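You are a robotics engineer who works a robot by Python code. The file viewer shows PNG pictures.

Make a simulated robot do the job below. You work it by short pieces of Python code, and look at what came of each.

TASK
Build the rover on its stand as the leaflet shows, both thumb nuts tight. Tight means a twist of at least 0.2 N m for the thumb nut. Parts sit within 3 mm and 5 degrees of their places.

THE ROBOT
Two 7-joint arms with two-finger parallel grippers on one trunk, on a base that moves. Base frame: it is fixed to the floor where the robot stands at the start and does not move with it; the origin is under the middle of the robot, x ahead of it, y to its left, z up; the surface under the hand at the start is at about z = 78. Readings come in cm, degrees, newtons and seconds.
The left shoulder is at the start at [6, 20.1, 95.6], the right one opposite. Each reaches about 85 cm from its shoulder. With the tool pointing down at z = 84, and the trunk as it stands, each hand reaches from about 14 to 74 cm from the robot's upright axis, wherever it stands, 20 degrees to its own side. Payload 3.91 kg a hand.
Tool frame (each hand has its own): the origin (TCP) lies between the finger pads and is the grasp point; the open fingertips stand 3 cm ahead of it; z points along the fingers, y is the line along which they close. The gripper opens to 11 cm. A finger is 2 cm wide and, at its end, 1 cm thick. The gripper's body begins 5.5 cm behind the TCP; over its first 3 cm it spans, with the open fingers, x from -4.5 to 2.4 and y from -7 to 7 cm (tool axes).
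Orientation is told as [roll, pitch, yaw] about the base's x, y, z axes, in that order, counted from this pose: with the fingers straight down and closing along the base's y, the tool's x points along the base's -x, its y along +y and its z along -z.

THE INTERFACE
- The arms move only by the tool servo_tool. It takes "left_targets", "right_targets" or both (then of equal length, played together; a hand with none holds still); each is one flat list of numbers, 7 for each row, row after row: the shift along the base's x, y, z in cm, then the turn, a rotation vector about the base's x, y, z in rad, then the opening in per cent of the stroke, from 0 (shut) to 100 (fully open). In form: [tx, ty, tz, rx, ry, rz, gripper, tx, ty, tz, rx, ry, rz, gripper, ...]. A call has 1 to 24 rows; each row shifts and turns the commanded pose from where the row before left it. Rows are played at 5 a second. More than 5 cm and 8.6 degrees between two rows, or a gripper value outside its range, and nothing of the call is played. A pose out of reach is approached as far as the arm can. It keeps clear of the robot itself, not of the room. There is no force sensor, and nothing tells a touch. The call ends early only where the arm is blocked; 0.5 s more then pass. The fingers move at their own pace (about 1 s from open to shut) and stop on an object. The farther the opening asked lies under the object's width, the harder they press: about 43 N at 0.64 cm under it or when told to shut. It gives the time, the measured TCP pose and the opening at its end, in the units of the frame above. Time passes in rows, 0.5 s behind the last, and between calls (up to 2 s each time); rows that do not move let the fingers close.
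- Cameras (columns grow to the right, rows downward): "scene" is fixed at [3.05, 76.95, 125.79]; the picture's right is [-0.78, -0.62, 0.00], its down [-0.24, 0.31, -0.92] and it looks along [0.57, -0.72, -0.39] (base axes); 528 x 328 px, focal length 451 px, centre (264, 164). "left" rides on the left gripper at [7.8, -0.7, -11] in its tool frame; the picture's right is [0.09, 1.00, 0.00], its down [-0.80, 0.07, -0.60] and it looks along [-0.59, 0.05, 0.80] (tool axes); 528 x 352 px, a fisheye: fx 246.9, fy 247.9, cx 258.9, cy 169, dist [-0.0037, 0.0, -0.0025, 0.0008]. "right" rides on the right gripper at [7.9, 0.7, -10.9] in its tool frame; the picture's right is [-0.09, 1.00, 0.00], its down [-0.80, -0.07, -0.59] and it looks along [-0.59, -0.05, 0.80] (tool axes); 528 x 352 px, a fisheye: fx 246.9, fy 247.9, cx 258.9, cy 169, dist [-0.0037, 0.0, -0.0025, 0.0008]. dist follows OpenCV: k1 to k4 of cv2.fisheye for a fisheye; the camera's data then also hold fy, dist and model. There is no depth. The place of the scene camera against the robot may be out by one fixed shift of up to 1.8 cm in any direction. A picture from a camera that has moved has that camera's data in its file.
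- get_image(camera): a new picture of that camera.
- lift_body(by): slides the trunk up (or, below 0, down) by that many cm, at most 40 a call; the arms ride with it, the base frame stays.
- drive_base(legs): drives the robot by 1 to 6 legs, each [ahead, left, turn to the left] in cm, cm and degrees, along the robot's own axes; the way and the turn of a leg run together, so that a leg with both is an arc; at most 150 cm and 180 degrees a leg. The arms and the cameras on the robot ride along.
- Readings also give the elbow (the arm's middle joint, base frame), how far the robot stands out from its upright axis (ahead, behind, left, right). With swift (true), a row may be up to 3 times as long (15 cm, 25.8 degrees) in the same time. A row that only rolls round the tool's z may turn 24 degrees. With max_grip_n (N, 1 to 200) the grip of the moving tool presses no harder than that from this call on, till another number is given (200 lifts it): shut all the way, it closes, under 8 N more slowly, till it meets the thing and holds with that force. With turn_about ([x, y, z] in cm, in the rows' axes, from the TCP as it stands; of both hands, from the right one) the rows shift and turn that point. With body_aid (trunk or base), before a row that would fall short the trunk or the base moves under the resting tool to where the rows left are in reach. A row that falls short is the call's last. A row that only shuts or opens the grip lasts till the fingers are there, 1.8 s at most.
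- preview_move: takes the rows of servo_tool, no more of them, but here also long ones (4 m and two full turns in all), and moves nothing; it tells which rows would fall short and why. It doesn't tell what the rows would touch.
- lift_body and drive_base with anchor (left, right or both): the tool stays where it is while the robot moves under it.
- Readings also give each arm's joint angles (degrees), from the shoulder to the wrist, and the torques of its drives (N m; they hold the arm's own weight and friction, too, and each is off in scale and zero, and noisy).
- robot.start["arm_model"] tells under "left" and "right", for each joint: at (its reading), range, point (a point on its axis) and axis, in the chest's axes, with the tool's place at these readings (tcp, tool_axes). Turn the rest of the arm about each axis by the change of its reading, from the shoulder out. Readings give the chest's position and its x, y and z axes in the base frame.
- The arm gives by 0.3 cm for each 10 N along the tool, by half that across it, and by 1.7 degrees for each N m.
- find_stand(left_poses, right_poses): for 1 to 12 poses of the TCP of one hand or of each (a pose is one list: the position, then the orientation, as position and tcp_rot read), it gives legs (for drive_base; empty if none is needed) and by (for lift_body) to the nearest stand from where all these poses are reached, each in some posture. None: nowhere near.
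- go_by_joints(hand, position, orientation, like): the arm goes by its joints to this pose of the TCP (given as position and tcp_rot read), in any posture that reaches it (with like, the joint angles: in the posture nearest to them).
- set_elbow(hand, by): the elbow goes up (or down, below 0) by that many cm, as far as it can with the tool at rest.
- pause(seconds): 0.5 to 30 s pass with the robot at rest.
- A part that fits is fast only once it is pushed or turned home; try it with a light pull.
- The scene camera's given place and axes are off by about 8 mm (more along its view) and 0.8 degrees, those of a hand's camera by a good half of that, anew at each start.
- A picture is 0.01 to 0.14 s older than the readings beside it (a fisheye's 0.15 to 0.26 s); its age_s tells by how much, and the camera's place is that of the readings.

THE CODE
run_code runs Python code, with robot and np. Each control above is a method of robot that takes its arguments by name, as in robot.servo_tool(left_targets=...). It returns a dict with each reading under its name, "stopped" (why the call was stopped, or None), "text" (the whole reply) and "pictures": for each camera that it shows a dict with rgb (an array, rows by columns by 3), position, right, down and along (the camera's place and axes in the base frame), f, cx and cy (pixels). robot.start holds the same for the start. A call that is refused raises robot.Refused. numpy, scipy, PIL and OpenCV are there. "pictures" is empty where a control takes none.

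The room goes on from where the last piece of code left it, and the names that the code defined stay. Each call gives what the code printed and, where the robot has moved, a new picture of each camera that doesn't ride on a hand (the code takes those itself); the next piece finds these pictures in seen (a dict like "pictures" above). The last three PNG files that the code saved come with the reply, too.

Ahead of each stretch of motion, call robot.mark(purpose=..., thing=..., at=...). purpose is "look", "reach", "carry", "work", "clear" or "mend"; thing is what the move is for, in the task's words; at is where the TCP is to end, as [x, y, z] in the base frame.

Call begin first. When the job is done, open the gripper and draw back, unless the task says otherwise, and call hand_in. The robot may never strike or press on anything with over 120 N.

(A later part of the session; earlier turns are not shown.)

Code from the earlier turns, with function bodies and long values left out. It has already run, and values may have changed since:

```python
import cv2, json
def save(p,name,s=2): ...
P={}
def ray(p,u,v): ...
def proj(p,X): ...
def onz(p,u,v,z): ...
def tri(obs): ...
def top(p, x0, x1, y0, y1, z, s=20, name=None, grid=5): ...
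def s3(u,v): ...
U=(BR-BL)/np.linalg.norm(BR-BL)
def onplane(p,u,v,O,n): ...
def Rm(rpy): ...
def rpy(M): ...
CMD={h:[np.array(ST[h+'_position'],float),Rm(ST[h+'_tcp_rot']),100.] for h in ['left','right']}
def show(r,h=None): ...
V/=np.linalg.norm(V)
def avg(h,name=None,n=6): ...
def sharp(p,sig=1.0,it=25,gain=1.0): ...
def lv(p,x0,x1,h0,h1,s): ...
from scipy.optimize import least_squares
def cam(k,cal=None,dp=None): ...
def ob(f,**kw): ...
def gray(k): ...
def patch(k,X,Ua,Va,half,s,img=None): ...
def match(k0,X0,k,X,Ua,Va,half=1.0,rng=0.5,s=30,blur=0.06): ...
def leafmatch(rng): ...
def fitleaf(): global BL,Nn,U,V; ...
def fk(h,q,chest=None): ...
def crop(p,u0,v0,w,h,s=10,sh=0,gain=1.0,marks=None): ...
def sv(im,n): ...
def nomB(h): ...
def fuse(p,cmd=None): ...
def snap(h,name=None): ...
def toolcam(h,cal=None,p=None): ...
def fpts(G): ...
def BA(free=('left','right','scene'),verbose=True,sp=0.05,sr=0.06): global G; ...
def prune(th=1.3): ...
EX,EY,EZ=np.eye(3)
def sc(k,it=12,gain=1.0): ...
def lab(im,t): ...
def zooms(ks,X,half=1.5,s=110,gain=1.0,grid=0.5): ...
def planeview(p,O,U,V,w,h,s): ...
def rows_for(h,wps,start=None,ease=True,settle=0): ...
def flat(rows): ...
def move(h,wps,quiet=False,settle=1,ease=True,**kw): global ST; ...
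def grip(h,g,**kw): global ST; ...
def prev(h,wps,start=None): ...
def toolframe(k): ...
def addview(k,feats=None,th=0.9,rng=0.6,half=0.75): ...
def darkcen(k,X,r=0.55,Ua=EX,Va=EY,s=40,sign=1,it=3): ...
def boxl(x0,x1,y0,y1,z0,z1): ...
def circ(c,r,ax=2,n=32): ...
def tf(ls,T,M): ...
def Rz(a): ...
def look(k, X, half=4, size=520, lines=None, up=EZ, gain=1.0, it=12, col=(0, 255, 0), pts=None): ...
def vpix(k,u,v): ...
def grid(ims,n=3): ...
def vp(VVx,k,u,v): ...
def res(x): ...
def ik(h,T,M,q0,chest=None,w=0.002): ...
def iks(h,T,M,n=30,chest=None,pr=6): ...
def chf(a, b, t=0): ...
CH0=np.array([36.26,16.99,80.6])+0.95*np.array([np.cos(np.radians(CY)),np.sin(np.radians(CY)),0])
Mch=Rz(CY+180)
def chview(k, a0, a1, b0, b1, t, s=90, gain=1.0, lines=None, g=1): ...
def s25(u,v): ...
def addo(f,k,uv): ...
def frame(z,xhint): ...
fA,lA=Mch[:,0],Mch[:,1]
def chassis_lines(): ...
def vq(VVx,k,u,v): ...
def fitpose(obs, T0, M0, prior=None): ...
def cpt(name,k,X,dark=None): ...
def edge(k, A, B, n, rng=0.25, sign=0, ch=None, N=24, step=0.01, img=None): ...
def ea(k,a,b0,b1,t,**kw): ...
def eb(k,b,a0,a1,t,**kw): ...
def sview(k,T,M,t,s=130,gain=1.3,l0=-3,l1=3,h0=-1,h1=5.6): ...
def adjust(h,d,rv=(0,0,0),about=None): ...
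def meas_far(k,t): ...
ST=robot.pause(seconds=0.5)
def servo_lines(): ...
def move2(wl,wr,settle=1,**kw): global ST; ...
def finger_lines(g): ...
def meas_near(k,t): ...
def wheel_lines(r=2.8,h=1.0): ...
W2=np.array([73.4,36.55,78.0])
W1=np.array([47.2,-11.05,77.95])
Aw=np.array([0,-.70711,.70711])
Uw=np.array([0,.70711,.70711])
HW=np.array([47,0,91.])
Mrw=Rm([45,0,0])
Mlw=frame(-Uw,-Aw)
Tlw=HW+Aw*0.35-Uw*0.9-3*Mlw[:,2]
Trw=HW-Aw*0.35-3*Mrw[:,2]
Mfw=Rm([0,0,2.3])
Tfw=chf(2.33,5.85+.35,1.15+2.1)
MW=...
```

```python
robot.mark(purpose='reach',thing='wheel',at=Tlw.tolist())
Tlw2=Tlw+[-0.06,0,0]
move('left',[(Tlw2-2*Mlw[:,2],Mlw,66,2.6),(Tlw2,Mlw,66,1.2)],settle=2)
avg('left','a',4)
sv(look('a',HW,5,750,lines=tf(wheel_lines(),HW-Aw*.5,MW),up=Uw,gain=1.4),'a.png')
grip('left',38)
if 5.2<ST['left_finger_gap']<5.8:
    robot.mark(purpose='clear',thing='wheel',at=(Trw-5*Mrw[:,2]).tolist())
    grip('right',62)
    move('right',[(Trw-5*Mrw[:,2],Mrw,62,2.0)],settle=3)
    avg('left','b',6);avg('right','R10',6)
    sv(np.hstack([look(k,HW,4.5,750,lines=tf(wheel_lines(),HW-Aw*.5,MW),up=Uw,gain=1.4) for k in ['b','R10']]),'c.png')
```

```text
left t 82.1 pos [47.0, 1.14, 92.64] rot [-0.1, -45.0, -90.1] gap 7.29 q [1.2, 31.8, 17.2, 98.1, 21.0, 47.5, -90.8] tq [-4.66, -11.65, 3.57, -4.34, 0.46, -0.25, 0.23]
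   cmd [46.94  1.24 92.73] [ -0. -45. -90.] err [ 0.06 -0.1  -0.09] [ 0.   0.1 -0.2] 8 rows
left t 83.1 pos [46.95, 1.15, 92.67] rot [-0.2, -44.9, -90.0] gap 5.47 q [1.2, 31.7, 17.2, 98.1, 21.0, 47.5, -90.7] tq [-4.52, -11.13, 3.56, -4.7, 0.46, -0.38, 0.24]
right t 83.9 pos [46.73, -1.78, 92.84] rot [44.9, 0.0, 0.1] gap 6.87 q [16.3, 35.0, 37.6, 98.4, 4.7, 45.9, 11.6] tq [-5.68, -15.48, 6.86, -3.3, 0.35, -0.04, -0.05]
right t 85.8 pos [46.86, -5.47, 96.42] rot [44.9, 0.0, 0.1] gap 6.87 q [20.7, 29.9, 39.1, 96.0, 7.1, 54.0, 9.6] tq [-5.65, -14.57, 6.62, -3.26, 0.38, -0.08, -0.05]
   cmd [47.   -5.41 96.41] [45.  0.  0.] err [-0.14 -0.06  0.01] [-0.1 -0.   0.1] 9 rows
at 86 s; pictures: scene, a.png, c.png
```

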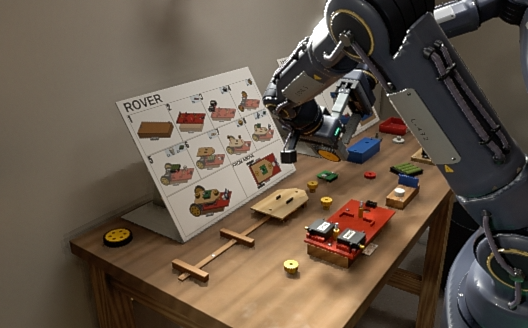

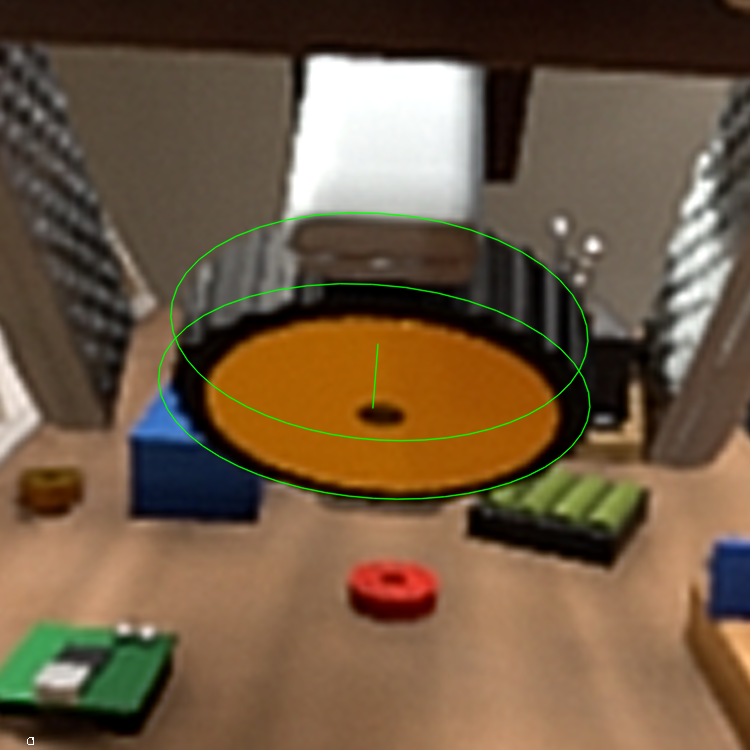

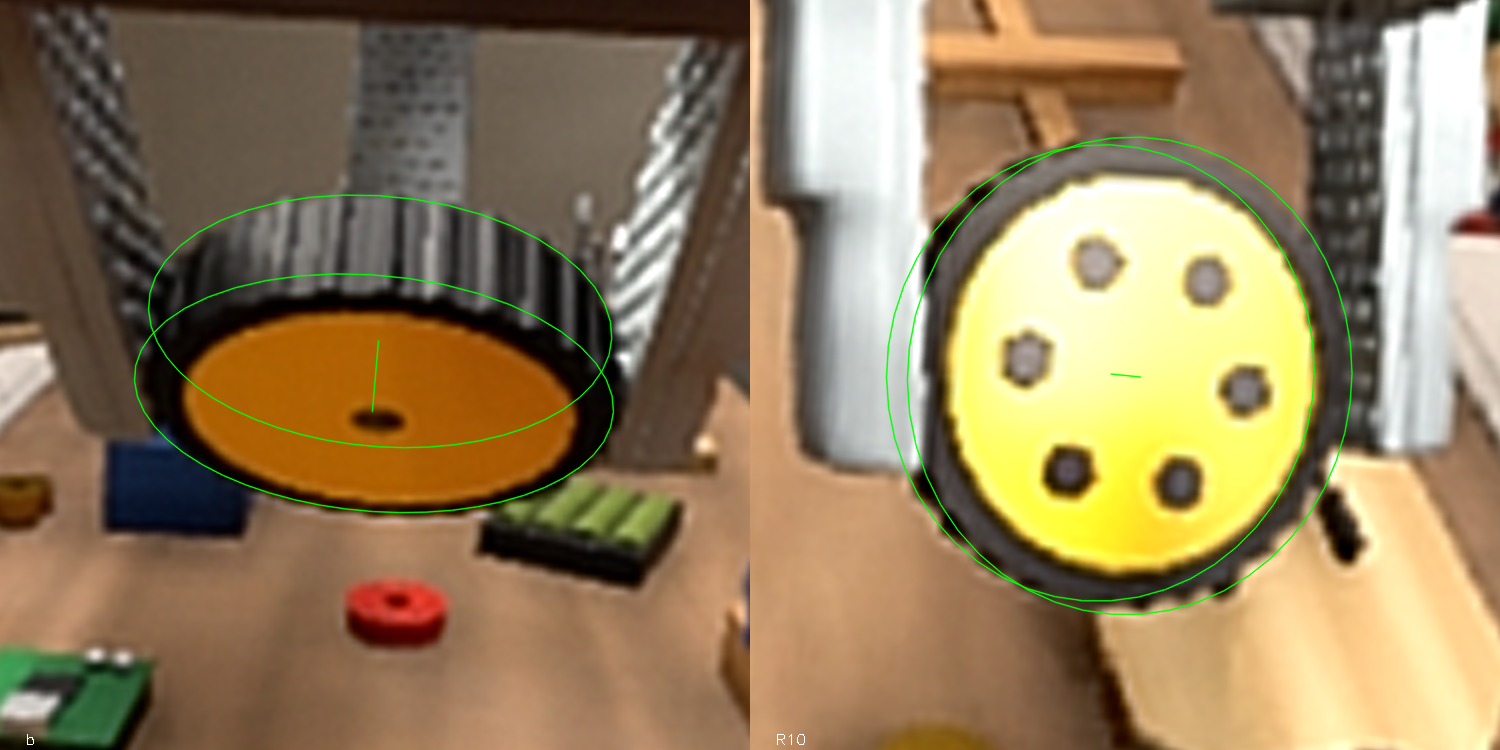

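```python
def ring(k,C,n,r,rng=0.35,ch=(1,.6,-1),sign=-1,N=48,keep=0.5):
    n=np.array(n,float)/np.linalg.norm(n);F=frame(n,EZ if abs(n[2])<.9 else EX);t=np.arange(-rng,rng,0.01);out=[]
    im=P[k].get('f32',P[k]['rgb']).astype(np.float32)@np.array(ch,np.float32);c=cam(k)
    from scipy.ndimage import gaussian_filter1d as gf
    for th in np.linspace(0,2*np.pi,N,endpoint=False):
        e=F[:,0]*np.cos(th)+F[:,1]*np.sin(th);uv=proj(c,C+(r+t)[:,None]*e).astype(np.float32)
        pr=cv2.remap(im,uv[None,:,0],uv[None,:,1],cv2.INTER_CUBIC)[0];g=sign*gf(pr,3,order=1,mode='nearest');i=g.argmax()
        w=np.clip(g-.6*g[i],0,None)
        if 2<i<len(t)-3: out.append((proj(c,C+(r+(w*t).sum()/w.sum())*e),abs(pr[0]-pr[-1])))
    m=np.median([o[1] for o in out]);return np.array([o[0] for o in out if o[1]>keep*m])
def fitring(k,uvs,C,n,r,fit_r=False,tilt=True):
    c=cam(k);D=np.array([ray(c,*uv) for uv in uvs]);n=np.array(n,float);F=frame(n,EZ if abs(n[2])<.9 else EX)
    def res(x):
        nn=n+F[:,0]*np.radians(x[3])+F[:,1]*np.radians(x[4]);nn/=np.linalg.norm(nn);CC=C+x[:3]
        X=c['position']+D*(((CC-c['position'])@nn)/(D@nn))[:,None]
        return np.concatenate([(np.linalg.norm(X-CC,axis=1)-r-x[5])/.02,x[3:5]/(5 if tilt else .01),[x[5]/(1 if fit_r else .001),x[:3]@n/(.001 if fit_r else 2)]])
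    s=least_squares(res,np.zeros(6),loss='soft_l1');x=s.x;nn=n+F[:,0]*np.radians(x[3])+F[:,1]*np.radians(x[4])
    return C+x[:3],nn/np.linalg.norm(nn),r+x[5],np.sqrt(np.mean(s.fun[:len(D)]**2))*.02
print('table',fitring('R7',ring('R7',W1+[0,0,1.05],EZ,2.32),W1+[0,0,1.05],EZ,2.32,True,False))
Tb,Mb=toolframe('b')
for rr in (2.28,2.32):
    C_,n_,r_,e_=fitring('b',ring('b',HW-Aw*.55,Aw,2.32,.5),HW-Aw*.55,Aw,rr);print('inner',Mb.T@(C_-Tb),Mb.T@n_,e_)
C_,n_,r_,e_=fitring('R10',ring('R10',HW+Aw*.5,Aw,2.32,.4,ch=(1,1,-1)),HW+Aw*.5,Aw,2.32);print('outer',Mb.T@(C_-Tb),Mb.T@n_,e_)
def tview(k,T,M,O,u,v,w,h,s,gain=1.2,g=0.5):
    im=planeview(sc(k,12,gain),T+M@np.array(O,float),M@np.array(u,float),M@np.array(v,float),w,h,s).copy()
    for a in np.arange(0,w,g):
        cv2.putText(im,'%g'%round((np.array(O)@np.abs(u))+a*sum(u),2),(int(a*s)-8,12),0,0.4,(0,255,255),1)
        for b in np.arange(0,h,g): cv2.drawMarker(im,(int(round(a*s)),int(round(b*s))),(0,255,255),cv2.MARKER_CROSS,5,1)
    for b in np.arange(0,h,g): cv2.putText(im,'%g'%round((np.array(O)@np.abs(v))+b*sum(v),2),(0,int(b*s)+4),0,0.4,(0,255,255),1)
    return lab(im,k)
sv(np.vstack([tview('R10',Tb,Mb,[-0.97,-4.5,0],[0,1,0],[0,0,1],9,4.5,150),tview('b',Tb,Mb,[0.97,-4.5,0],[0,1,0],[0,0,1],9,4.5,150,1.8)]),'a.png')
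```

```text
table (array([ 47.26181853, -10.97456256,  79.00000035]), array([ 2.73293171e-07, -7.05149038e-07,  1.00000000e+00]), np.float64(2.3143262704070664), np.float64(0.007606954236607923))
inner [ 1.10049803 -0.01355778  1.83741337] [-9.99999301e-01 -2.75746931e-04 -1.14983057e-03] 0.015305297026815459
inner [ 0.97330709 -0.00378018  2.0696876 ] [-9.99999307e-01 -2.72974890e-04 -1.14528322e-03] 0.015574954891712045
outer [0.05209174 0.10004307 1.93356639] [-0.99997504 -0.00657913 -0.00257441] 0.013002335467990659
at 86 s; pictures: a.png
```

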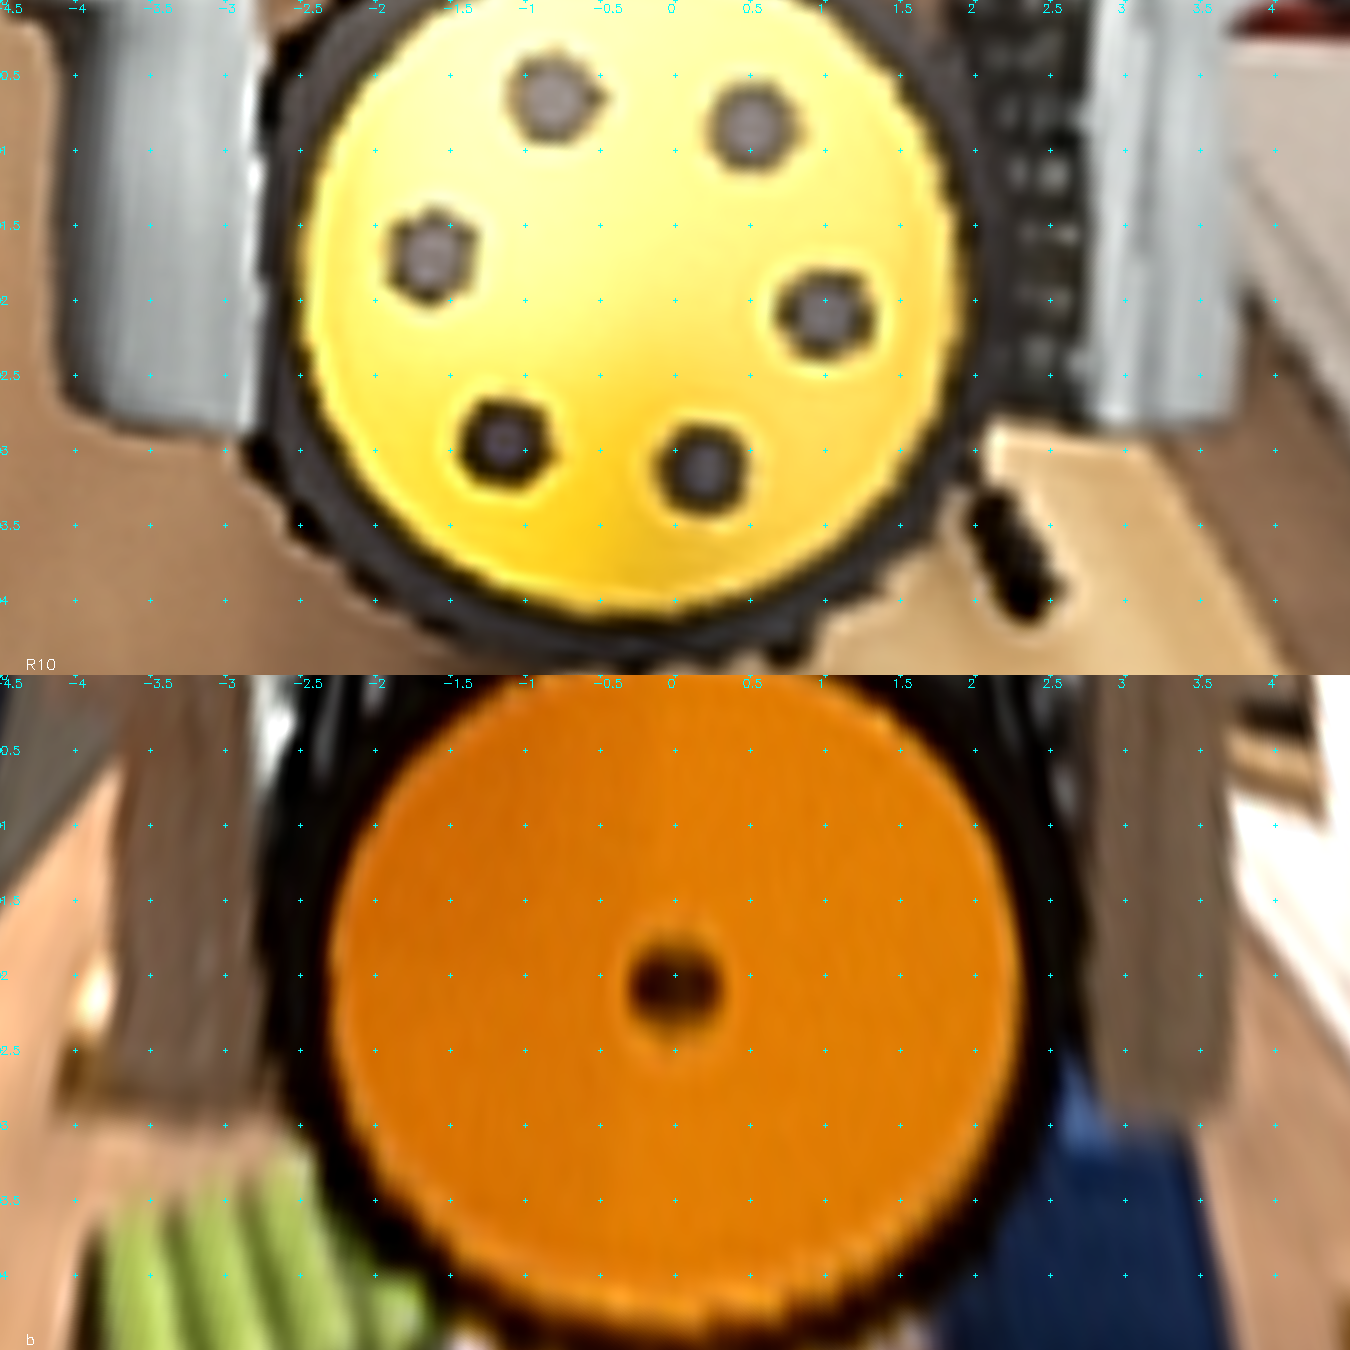

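```python
wt=np.array([0.98,0,2.05])
Pw=chf(2.33,6.65,0);Pw[2]=81.85
Tfw=Pw-Mfw@wt;print(Tfw)
robot.mark(purpose='carry',thing='wheel',at=(Tfw-lA*1.3).tolist())
move('left',[(Tfw+[1.2,-1,5],Mfw,None,3,8),(Tfw+[0.3,0,0.8],Mfw,None,1.8),(Tfw,Mfw,None,0.8)],settle=3)
avg('left','c',6)
def shaft_lines(s_=1,a=2.33,t=1.12):
    ls=circ([a,s_*6.15,t],.28,1)+circ([a,s_*5.32,t],.28,1)+circ([a,s_*5.32,t],.55,1);return ls
sv(look('c',chf(2.33,5.5,1.1),3,900,lines=tf(shaft_lines(),CH0,Mch),gain=1.3),'a.png')
save(sc('c'),'b.png',2.5)
```

```text
[43.93865194 15.91380934 83.9       ]
left t 90.1 pos [44.03, 15.73, 83.84] rot [-0.1, 0.1, 2.1] gap 5.47 q [-31.5, 32.3, -26.9, 106.4, -8.1, 47.2, 15.7] tq [-4.26, -9.02, 0.67, -4.27, -0.11, -0.22, 0.21]
   cmd [43.94 15.91 83.9 ] [0.  0.  2.3] err [ 0.09 -0.18 -0.06] [-0.1  0.1 -0.2] 21 rows
at 90 s; pictures: scene, a.png, b.png
```

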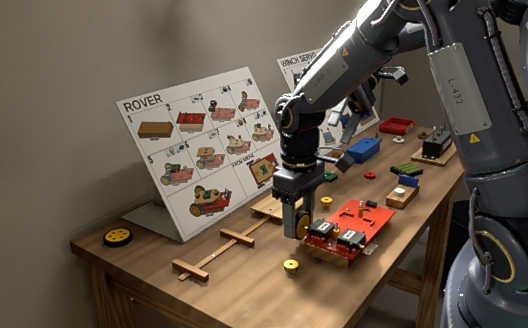

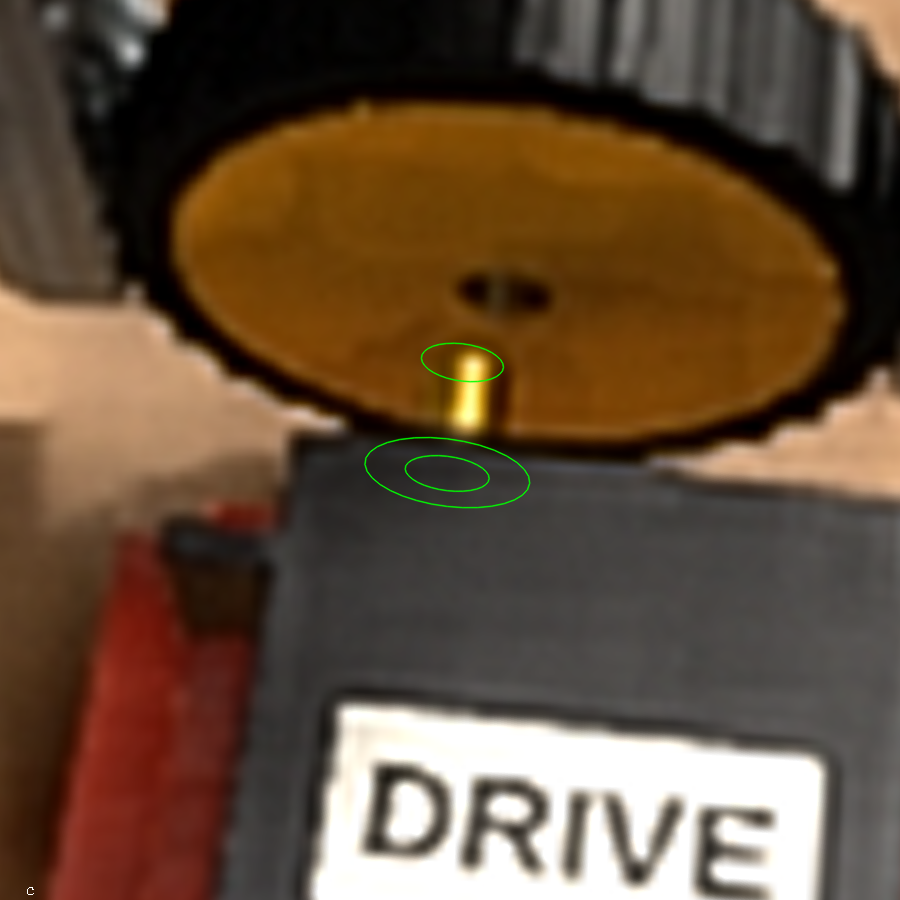

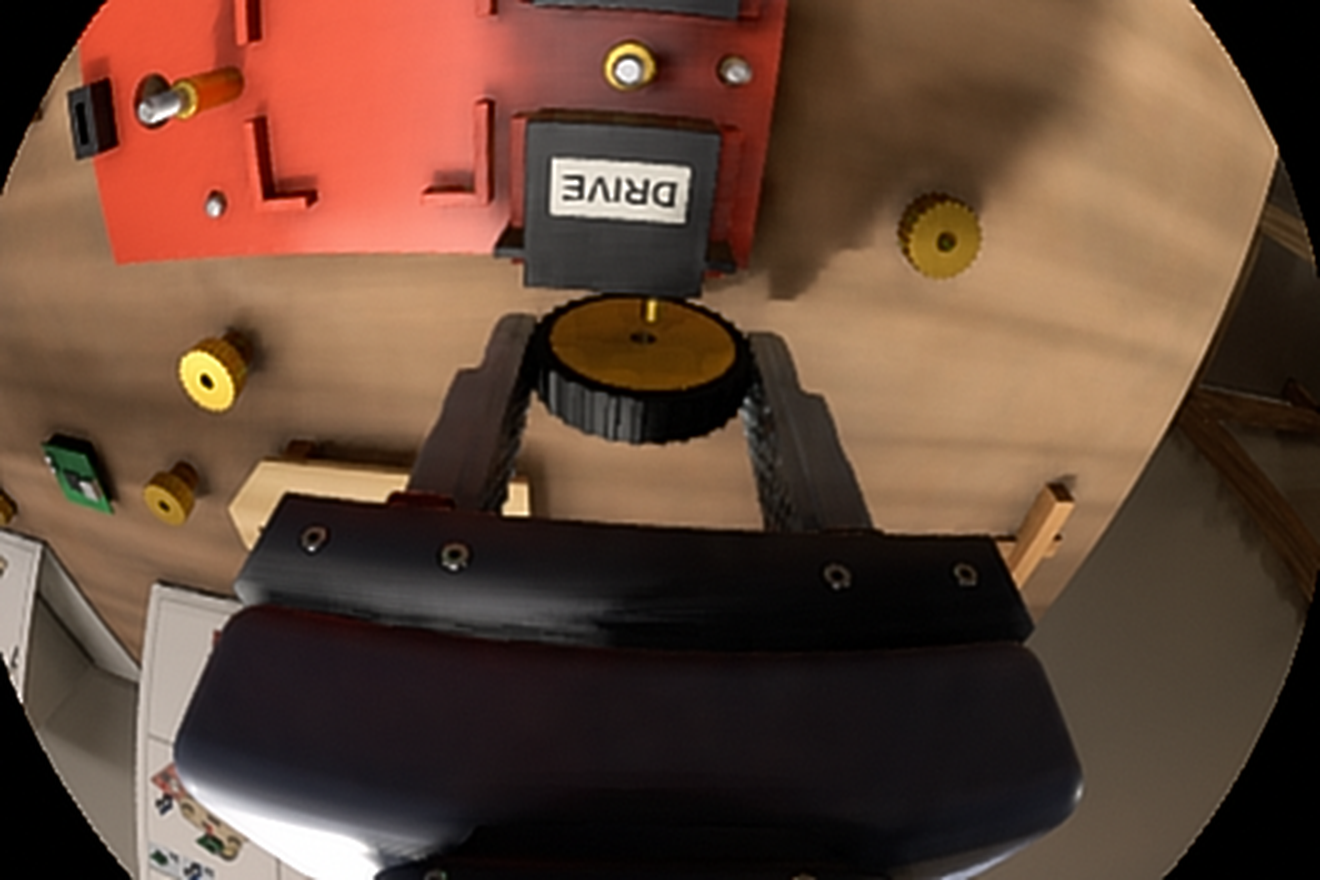

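```python
avg('right','R11',8);avg('scene','sc',8)
print('cam',np.round(Mch.T@(cam('c')['position']-CH0),2))
print('rear',ea('c',0.05,-1,4,0),'front',ea('c',20.05,2,4.5,0),'far',eb('c',5.05,9,19,0),'servo',ea('c',1.36,1.5,4.5,2),ea('c',5.36,1.5,4.5,2),eb('c',1.2,1.6,5,2),eb('c',5,3.8,5.2,2))
Tc,Mc=toolframe('c');Cw=Tc+Mc@wt;print(Mch.T@(Cw-CH0),Cw)
wl=tf(wheel_lines(2.78,1.08),Cw,frame(-Mc[:,0],EY))
sv(np.hstack([look(k,chf(2.33,5.5,1.1),3.5,750,lines=tf(shaft_lines(),CH0,Mch)+wl,gain=1.5) for k in ['R11','sc']]),'a.png')
sv(chview('c',0,7,0,8,1.05,130,1.5,g=0.5),'b.png')
```

```text
cam [ 3.1  -0.63 14.59]
rear 0.031 front 19.984 far 5.155 servo 1.416 5.361 1.091 5.117
[2.54651169 6.71577549 1.13053374] [43.03374104 15.66074367 81.83053374]
at 90 s; pictures: a.png, b.png
```

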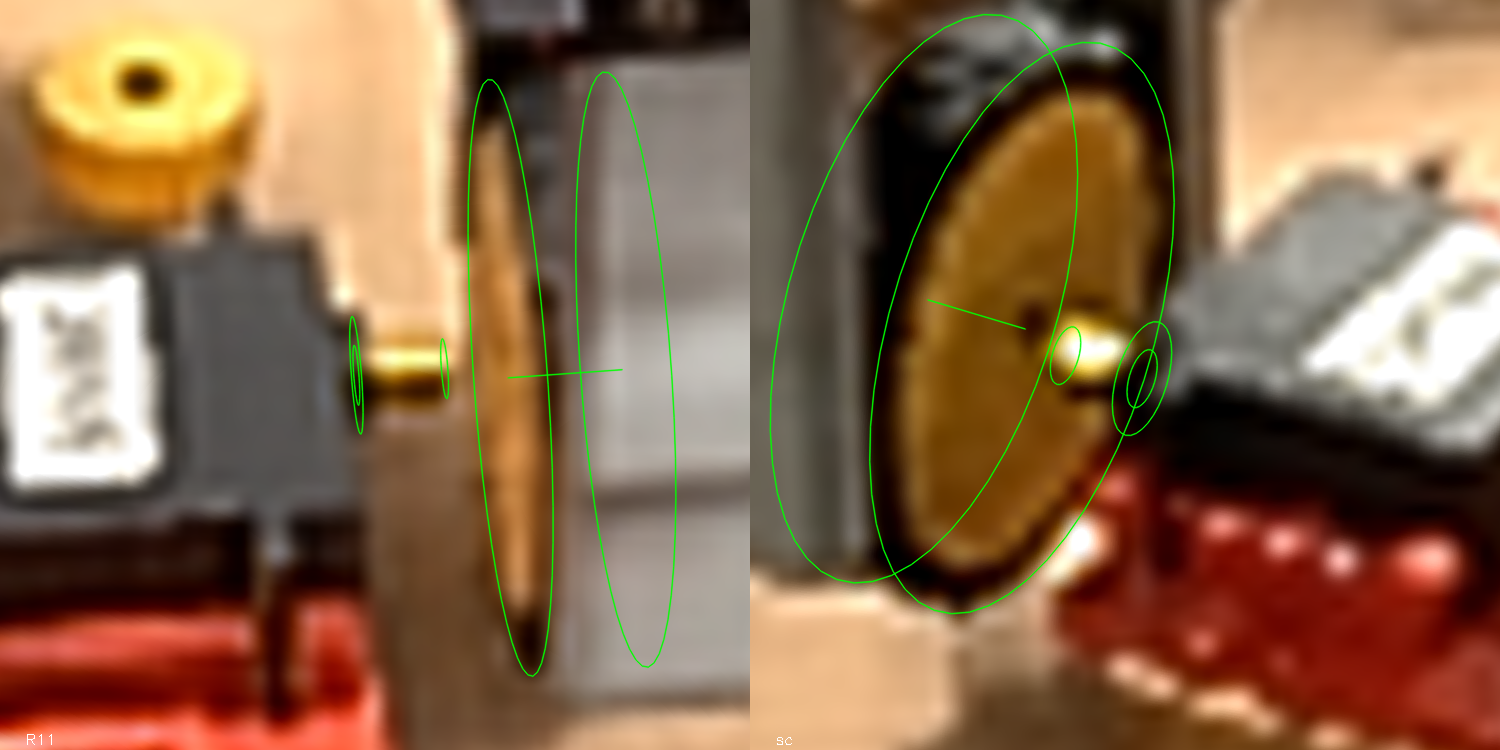

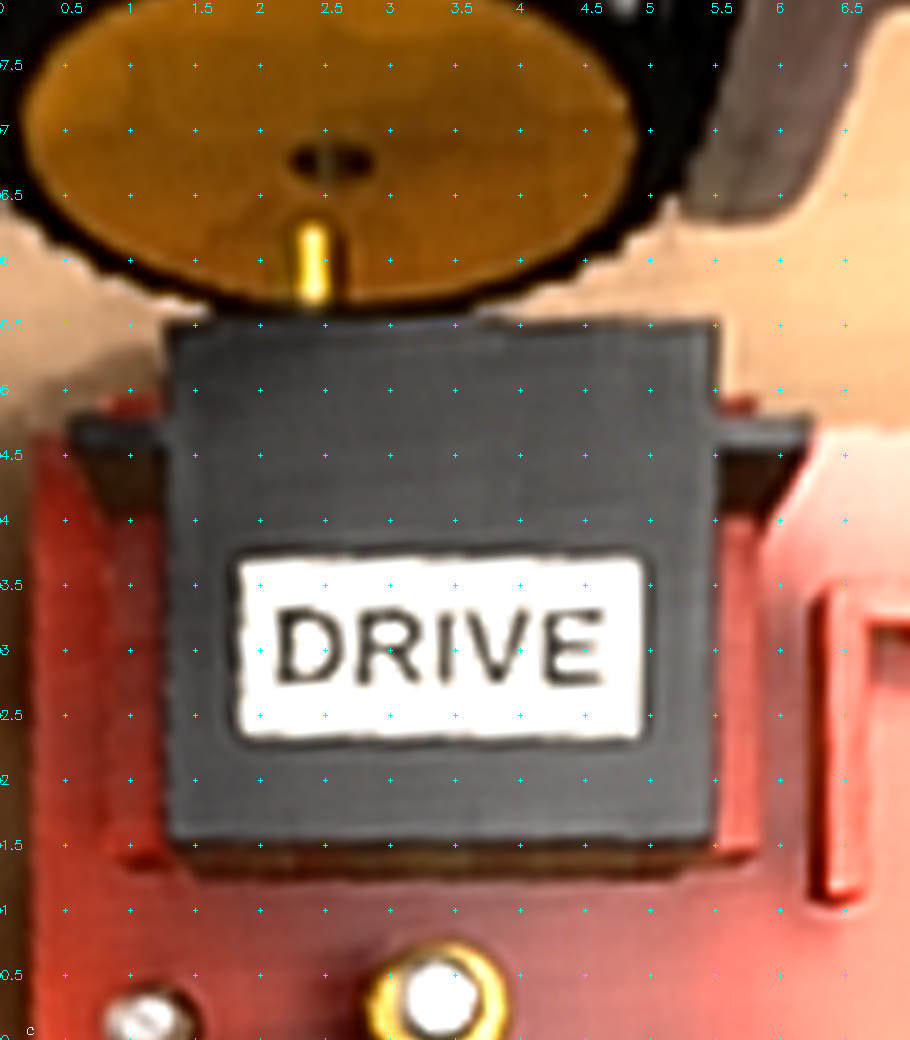

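```python
robot.mark(purpose='work',thing='wheel',at=(Tfw-lA*1.3).tolist())
q_,M_=adjust('left',fA*-.15-lA*.25-EZ*.05,(0,0,0.15),Cw)
move('left',[(q_,M_,None,0.15,2),(q_-lA*0.65,M_,None,0.16)],settle=3)
avg('left','d',6);avg('right','R12',6)
Tc,Mc=toolframe('d');Cw=Tc+Mc@wt;print(Mch.T@(Cw-CH0),Cw)
print('servo',ea('d',1.36,1.5,4.5,2),ea('d',5.36,1.5,4.5,2),eb('d',5,3.8,5.2,2))
sv(np.hstack([chview('d',0,6,2,8,1.05,125,1.5,g=0.5),look('R12',chf(2.33,5.5,1.1),3.5,750,gain=1.5)]),'b.png')
```

```text
left t 92.2 pos [42.98, 15.76, 84.01] rot [0.0, 0.1, 2.1] gap 5.47 q [-32.1, 31.3, -27.2, 108.3, -8.6, 46.4, 16.3] tq [-4.36, -8.33, 1.08, -4.1, 0.01, -0.28, 0.23]
   cmd [43.03 16.03 83.85] [0.  0.  2.4] err [-0.05 -0.27  0.16] [-0.   0.1 -0.3] 10 rows
[2.54307257 5.67508535 1.21066404] [41.99373134 15.6229598  81.91066404]
servo 1.51 5.501 4.982
at 92 s; pictures: scene, b.png
```

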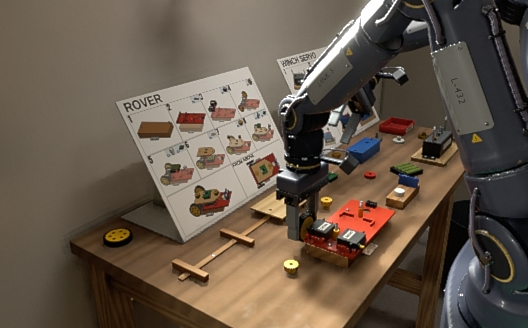

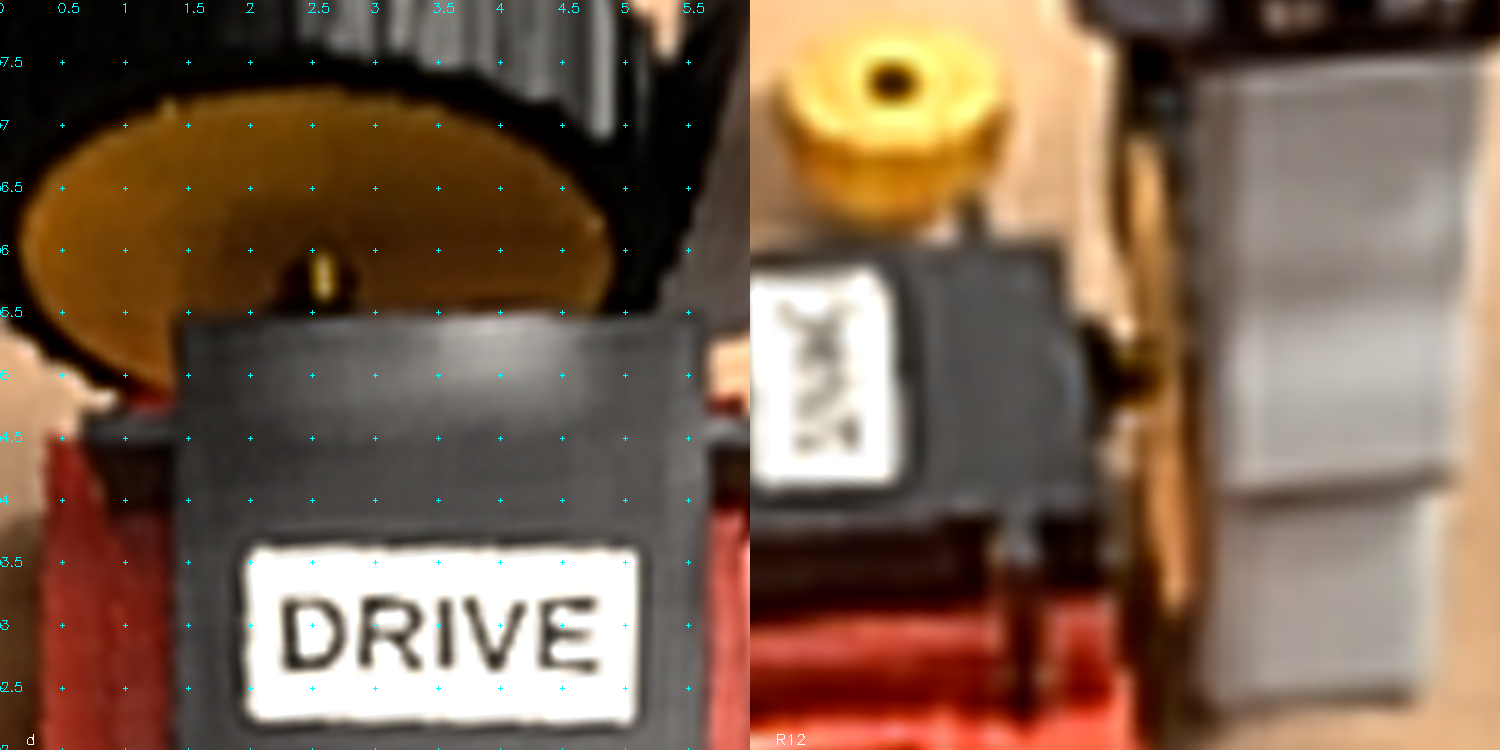

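```python
move('left',[(CMD['left'][0]-lA*0.62,None,None,0.14)],settle=3)
avg('left','e',6);avg('right','R13',6)
Tc,Mc=toolframe('e');Cw=Tc+Mc@wt;print(Mch.T@(Cw-CH0),Cw)
print('servo',ea('e',1.4,1.5,4.5,2),ea('e',5.4,1.5,4.5,2),eb('e',5,3.8,5.2,2))
sv(np.hstack([chview('e',0,6,2,8,1.05,125,1.5,g=0.5),look('R13',chf(2.33,5.5,1.1),3.5,750,gain=1.5)]),'b.png')
```

```text
left t 93.9 pos [42.45, 15.78, 83.9] rot [0.1, -0.2, 2.3] gap 5.47 q [-32.6, 30.6, -27.4, 109.5, -8.9, 45.9, 16.7] tq [-4.3, -8.35, 0.71, -3.14, -0.06, 0.1, 0.22]
   cmd [42.41 16.01 83.85] [0.  0.  2.4] err [ 0.04 -0.23  0.05] [ 0.1 -0.2 -0.1] 8 rows
[2.41556148 5.24976994 1.12348838] [41.56369914 15.73352468 81.82348838]
servo 1.435 5.402 4.97
at 94 s; pictures: scene, b.png
```

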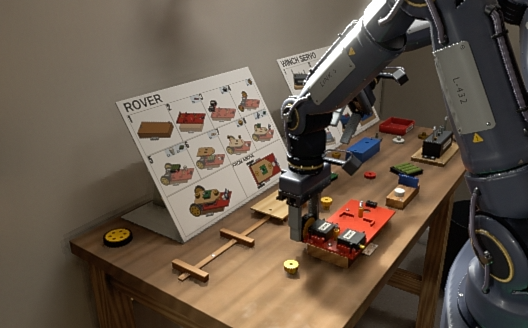

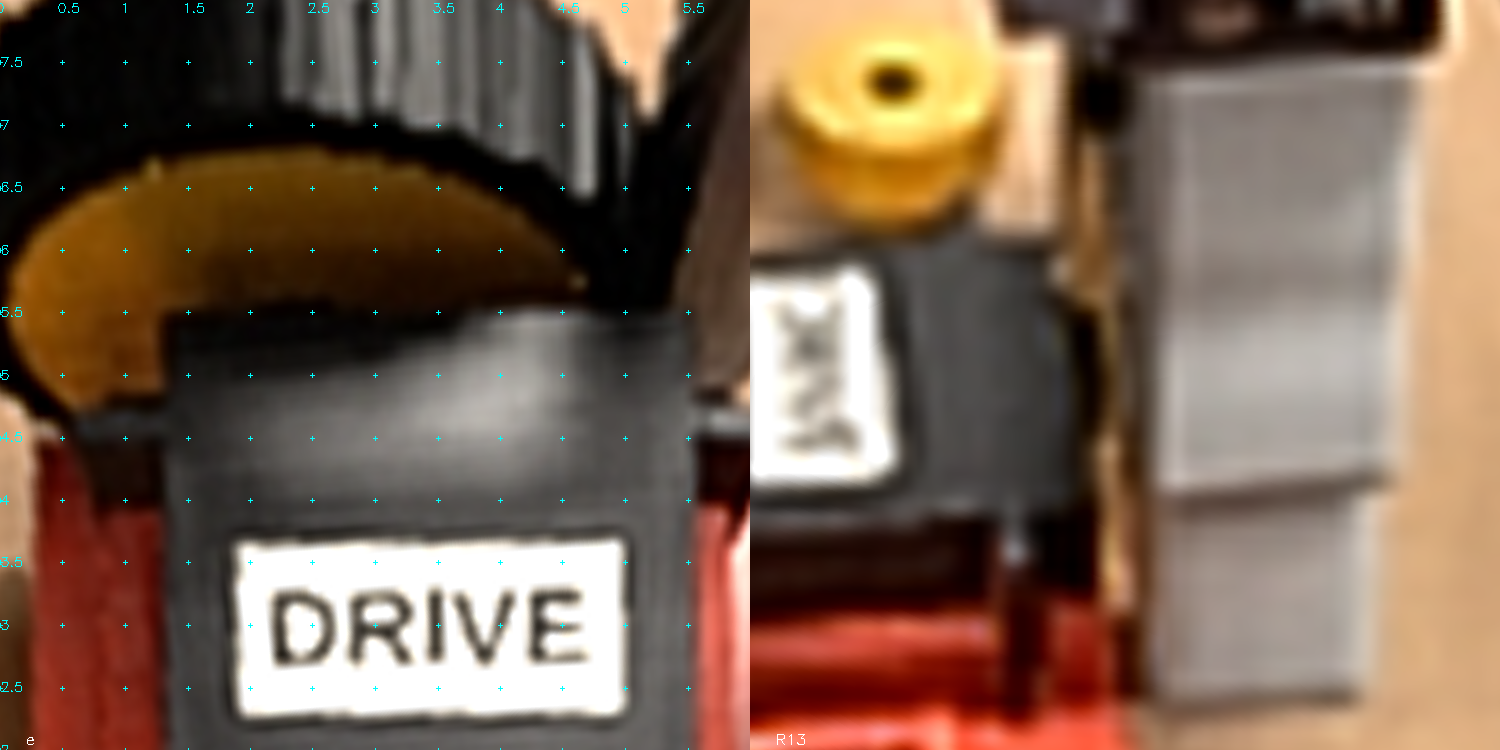

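```python
move('left',[(CMD['left'][0]-lA*0.38,None,None,0.13)],settle=3)
avg('left','f',6);avg('right','R14',6)
Tc,Mc=toolframe('f');Cw=Tc+Mc@wt;print(Mch.T@(Cw-CH0),Cw)
print('servo',ea('f',1.4,1.5,4.5,2),ea('f',5.4,1.5,4.5,2),eb('f',1.2,1.6,5.2,2,sign=1))
sv(np.hstack([chview('f',0,6,2,8,1.05,125,1.5,g=0.5),look('R14',chf(2.33,5.5,1.1),3.5,750,gain=1.5)]),'b.png')
```

```text
left t 95.2 pos [42.48, 15.82, 83.99] rot [0.0, -0.8, 2.4] gap 5.47 q [-33.2, 30.1, -27.8, 110.2, -9.3, 45.1, 17.4] tq [-5.03, -7.16, 1.96, 1.07, 0.54, 1.84, 0.13]
   cmd [42.03 15.99 83.85] [0.  0.  2.4] err [ 0.45 -0.17  0.14] [ 0.  -0.8 -0. ] 6 rows
[2.39597953 5.26805467 1.2560098 ] [41.58119391 15.75381549 81.9560098 ]
servo 1.43 5.415 1.242
at 95 s; pictures: scene, b.png
```

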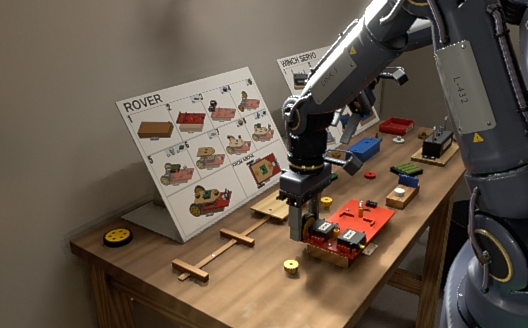

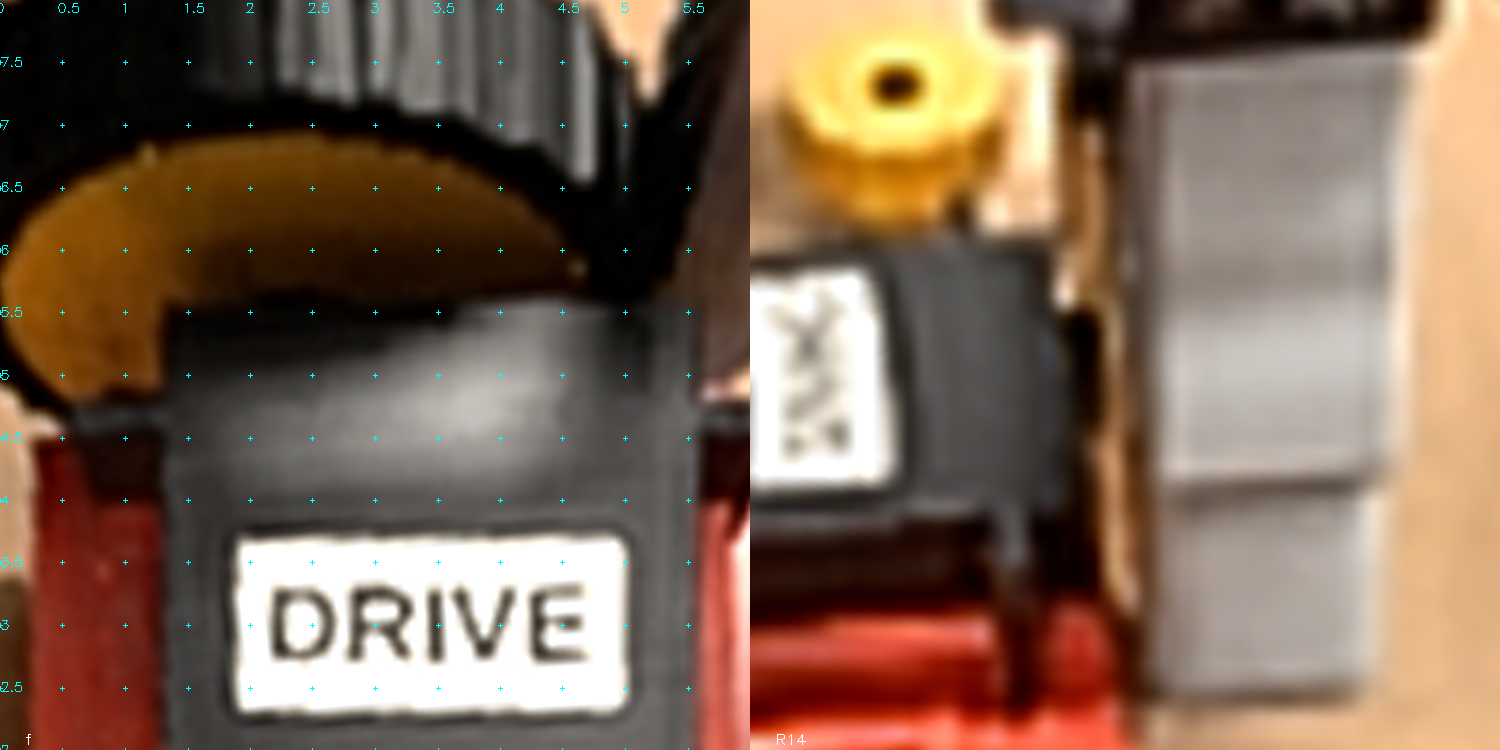

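```python
move('left',[(CMD['left'][0]+lA*0.8,None,None,0.22)],settle=3)
avg('left','g',6);avg('right','R15',6)
Tc,Mc=toolframe('g');Cw=Tc+Mc@wt;print(Mch.T@(Cw-CH0),Cw)
print('servo',ea('g',1.4,1.5,4.5,2),ea('g',5.4,1.5,4.5,2),eb('g',1.2,1.6,5.2,2,sign=1))
sv(np.hstack([chview('g',0,6,2,8,1.05,125,1.5,g=0.5),look('R15',chf(2.33,5.5,1.1),3.5,750,gain=1.5)]),'b.png')
```

```text
left t 96.7 pos [42.78, 15.78, 84.01] rot [0.1, 0.1, 2.0] gap 5.47 q [-32.2, 31.0, -27.2, 108.7, -8.7, 46.4, 16.4] tq [-4.55, -8.76, 0.95, -5.17, -0.08, -0.84, 0.24]
   cmd [42.83 16.02 83.85] [0.  0.  2.4] err [-0.05 -0.24  0.16] [ 0.1  0.1 -0.5] 7 rows
[2.4102871  5.48464339 1.23385282] [41.79817937 15.74809794 81.93385282]
servo 1.413 5.407 1.424
at 97 s; pictures: scene, b.png
```

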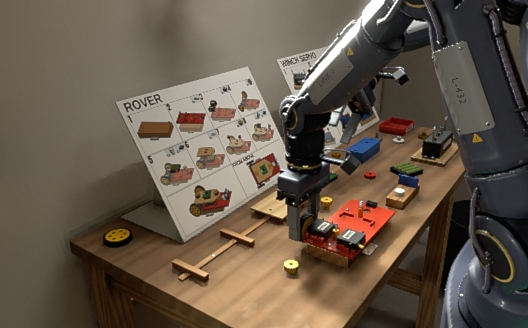

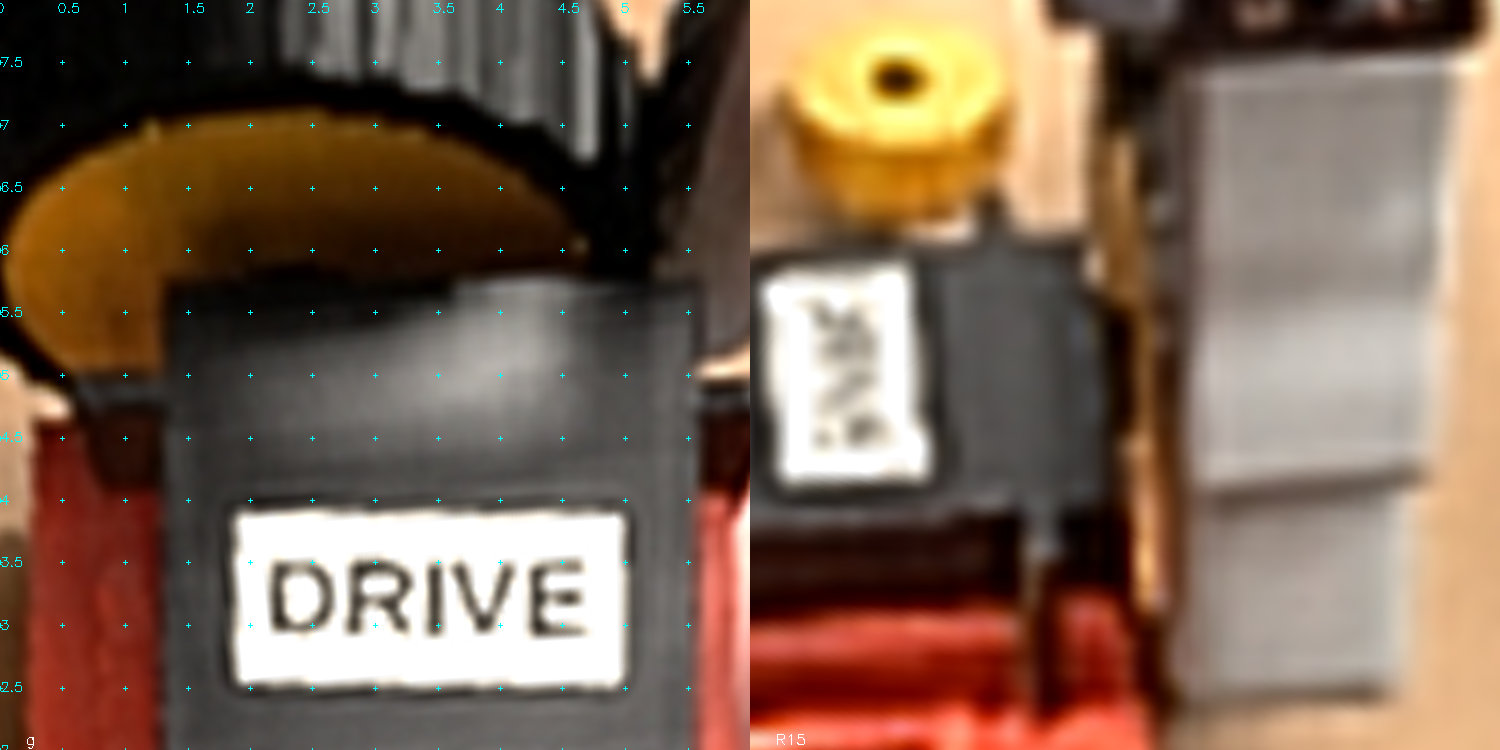

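```python
LP=np.array([np.array([61.35,29.8,78.1])+U*u+V*v for u in np.linspace(0,42,43) for v in np.linspace(0,29.8,31)])
def clear(T,M,pts=LP,gap=7):
    q=(pts-T)@M
    def bx(c,h): return np.linalg.norm(np.maximum(np.abs(q-c)-h,0),axis=1).min()
    return np.round([bx([-1.05,0,-9],[3.45,6.3,3.5]),bx([0,0,-18],[4.5,4.5,6]),bx([0,0,-1.25],[1,gap/2+1.7,4.25]),bx([8.3,0,-11.5],[2.5,2.5,2.5])],1)
W2=np.array([73.4,36.55,77.9])
for yw,tl in [(-25,16),(-30,18),(-35,20),(-40,20),(-45,22)]:
    M_=Rm([0,-tl,yw]);T_=W2+[0,0,.42]-3*M_[:,2];w=T_-20.5*M_[:,2]
    print(yw,tl,clear(T_,M_),clear(T_-6*M_[:,2],M_),round(np.linalg.norm(w-[6,20.1,95.6]),1))
M2=Rm([0,-18,-33]);T2=W2+[0,0,.42]-3*M2[:,2]
MW0=np.eye(3)
Aw2=np.array([0,.70711,.70711]);Uw2=np.array([0,-.70711,.70711]);HW2=np.array([47,6,92.])
Rw=frame(Aw2,Rz(0)@EX)@Rz(33)   # turns the lying wheel (and the hand with it) into the handover attitude
Ml2=Rw@M2;Tl2=HW2+Rw@(T2-(W2+[0,0,.55]))
Mr2=frame(-Uw2,-Aw2);Tr2=HW2+Aw2*0.38-Uw2*0.9-3*Mr2[:,2];print(rpy(Ml2),Tl2,rpy(Mr2),Tr2,Ml2[:,1])
Mnw=Rm([0,0,182.3]);Pn=chf(2.36,-6.55,1.13);Tnw=Pn-Mnw@wt;print(Tnw)
prev('left',[(CMD['left'][0]+[1,0,6],None),([62,35,92],M2),(T2-6*M2[:,2],M2),(T2,M2),(T2-6*M2[:,2],M2),([58,30,93],M2),(Tl2,Ml2)])
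prev('right',[(Tr2-8*Mr2[:,2],Mr2),(Tr2,Mr2),([38,10,93],[0,-20,140]),(Tnw+[0,0,6],Mnw),(Tnw,Mnw)])
```

```text
-25 16 [0.4 2.1 3.6 8.3] [ 0.4  4.1  2.7 10.8] 64.7
-30 18 [0.9 2.5 3.8 9.2] [ 0.9  5.2  3.2 11.8] 64.5
-35 20 [ 1.2  3.1  3.9 10.2] [ 1.8  6.2  3.7 12.8] 64.5
-40 20 [ 1.5  3.4  4.2 10.9] [ 2.3  6.6  4.1 13.4] 65.1
-45 22 [ 1.9  4.2  4.6 11.8] [ 3.3  7.6  4.6 14.4] 65.4
[-46.4369994  -12.62141648  12.93931844] [46.07294902  7.92557165 93.92557165] [ 6.36110936e-15 -4.50000000e+01  9.00000000e+01] [47.          4.78378046 93.75362314] [ 8.36105279e-17  7.07106781e-01 -7.07106781e-01]
[28.79177761 15.28234091 83.88      ]
every row is in reach
right hand would fall short: row 3, 4, 5 (row 3: the arm would meet the other arm; short by 2.4 cm and 13.0 degrees; another posture of the arm reaches the last pose; with body_aid the robot looks for a place from which the rows are in reach)
at 97 s; pictures: scene
```

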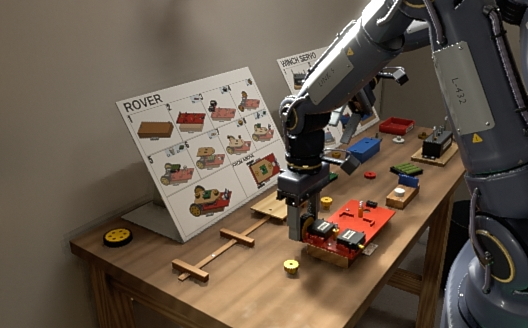

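```python
M2=Rm([0,-21,-42]);T2=W2+[0,0,.45]-3*M2[:,2]
robot.mark(purpose='clear',thing='wheel',at=[43.2,15.9,90])
move('left',[(CMD['left'][0]-lA*0.2,None,None,1.0)],settle=0,ease=False,quiet=True)
grip('left',64)
pl=CMD['left'][0].copy()
move('left',[(pl+[0.25,0,2],None,64,1.2),(pl+[0.8,0,6],None,64,2)],settle=0,quiet=True)
avg('left','h',4);avg('scene','sh',4)
robot.mark(purpose='reach',thing='second wheel',at=T2.tolist())
pre2=T2-5.5*M2[:,2]
move2([([56,32,93],Rm([0,-12,-28]),66),([64,39,91],M2,66,3.5),(pre2,M2,66,2.5)],[(Tr2-8*Mr2[:,2],Mr2,66,3)],settle=3)
avg('left','i',6)
sv(np.hstack([look('i',W2+[0,0,.5],5,700,lines=tf(wheel_lines(2.78,1.05),W2,np.eye(3)),gain=1.3),look('sh',chf(3.3,2,1),7,700,gain=1.2)]),'a.png')
save(sc('i'),'b.png',2.5)
print(fitring('i',ring('i',W2+[0,0,1.05],EZ,2.32,.5),W2+[0,0,1.05],EZ,2.32,False,False))
```

```text
left t 97.9 pos [42.72, 15.83, 83.98] rot [0.1, 0.0, 2.0] gap 7.04 q [-32.4, 30.8, -27.3, 109.2, -8.8, 46.1, 16.6] tq [-3.96, -7.73, 0.69, -3.71, -0.12, -0.34, 0.26]
left t 103.7 pos [71.23, 38.36, 86.37] rot [0.2, -20.7, -42.3] gap 7.27 q [16.0, 68.4, -9.4, 12.5, 8.2, 82.6, -63.0] tq [-7.8, -19.49, 0.53, -6.1, 0.17, -0.49, 0.27]
right t 103.7 pos [46.94, -0.9, 99.4] rot [-0.1, -44.9, 90.1] gap 7.24 q [25.3, 38.4, 60.6, 92.9, -13.1, 54.4, -58.0] tq [-5.98, -15.47, 7.93, -3.19, 0.31, -0.25, -0.06]
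    left err [ 0.09 -0.23  0.08] [ 0.3  0.1 -0.2]
    right err [-0.06 -0.03 -0.01] [-0.1 -0.1  0. ]
(array([73.33180413, 36.42768937, 79.20008295]), array([-6.18847748e-06,  3.54488571e-06,  1.00000000e+00]), np.float64(2.3199970245197554), np.float64(0.009211163477876452))
at 104 s; pictures: scene, a.png, b.png
```

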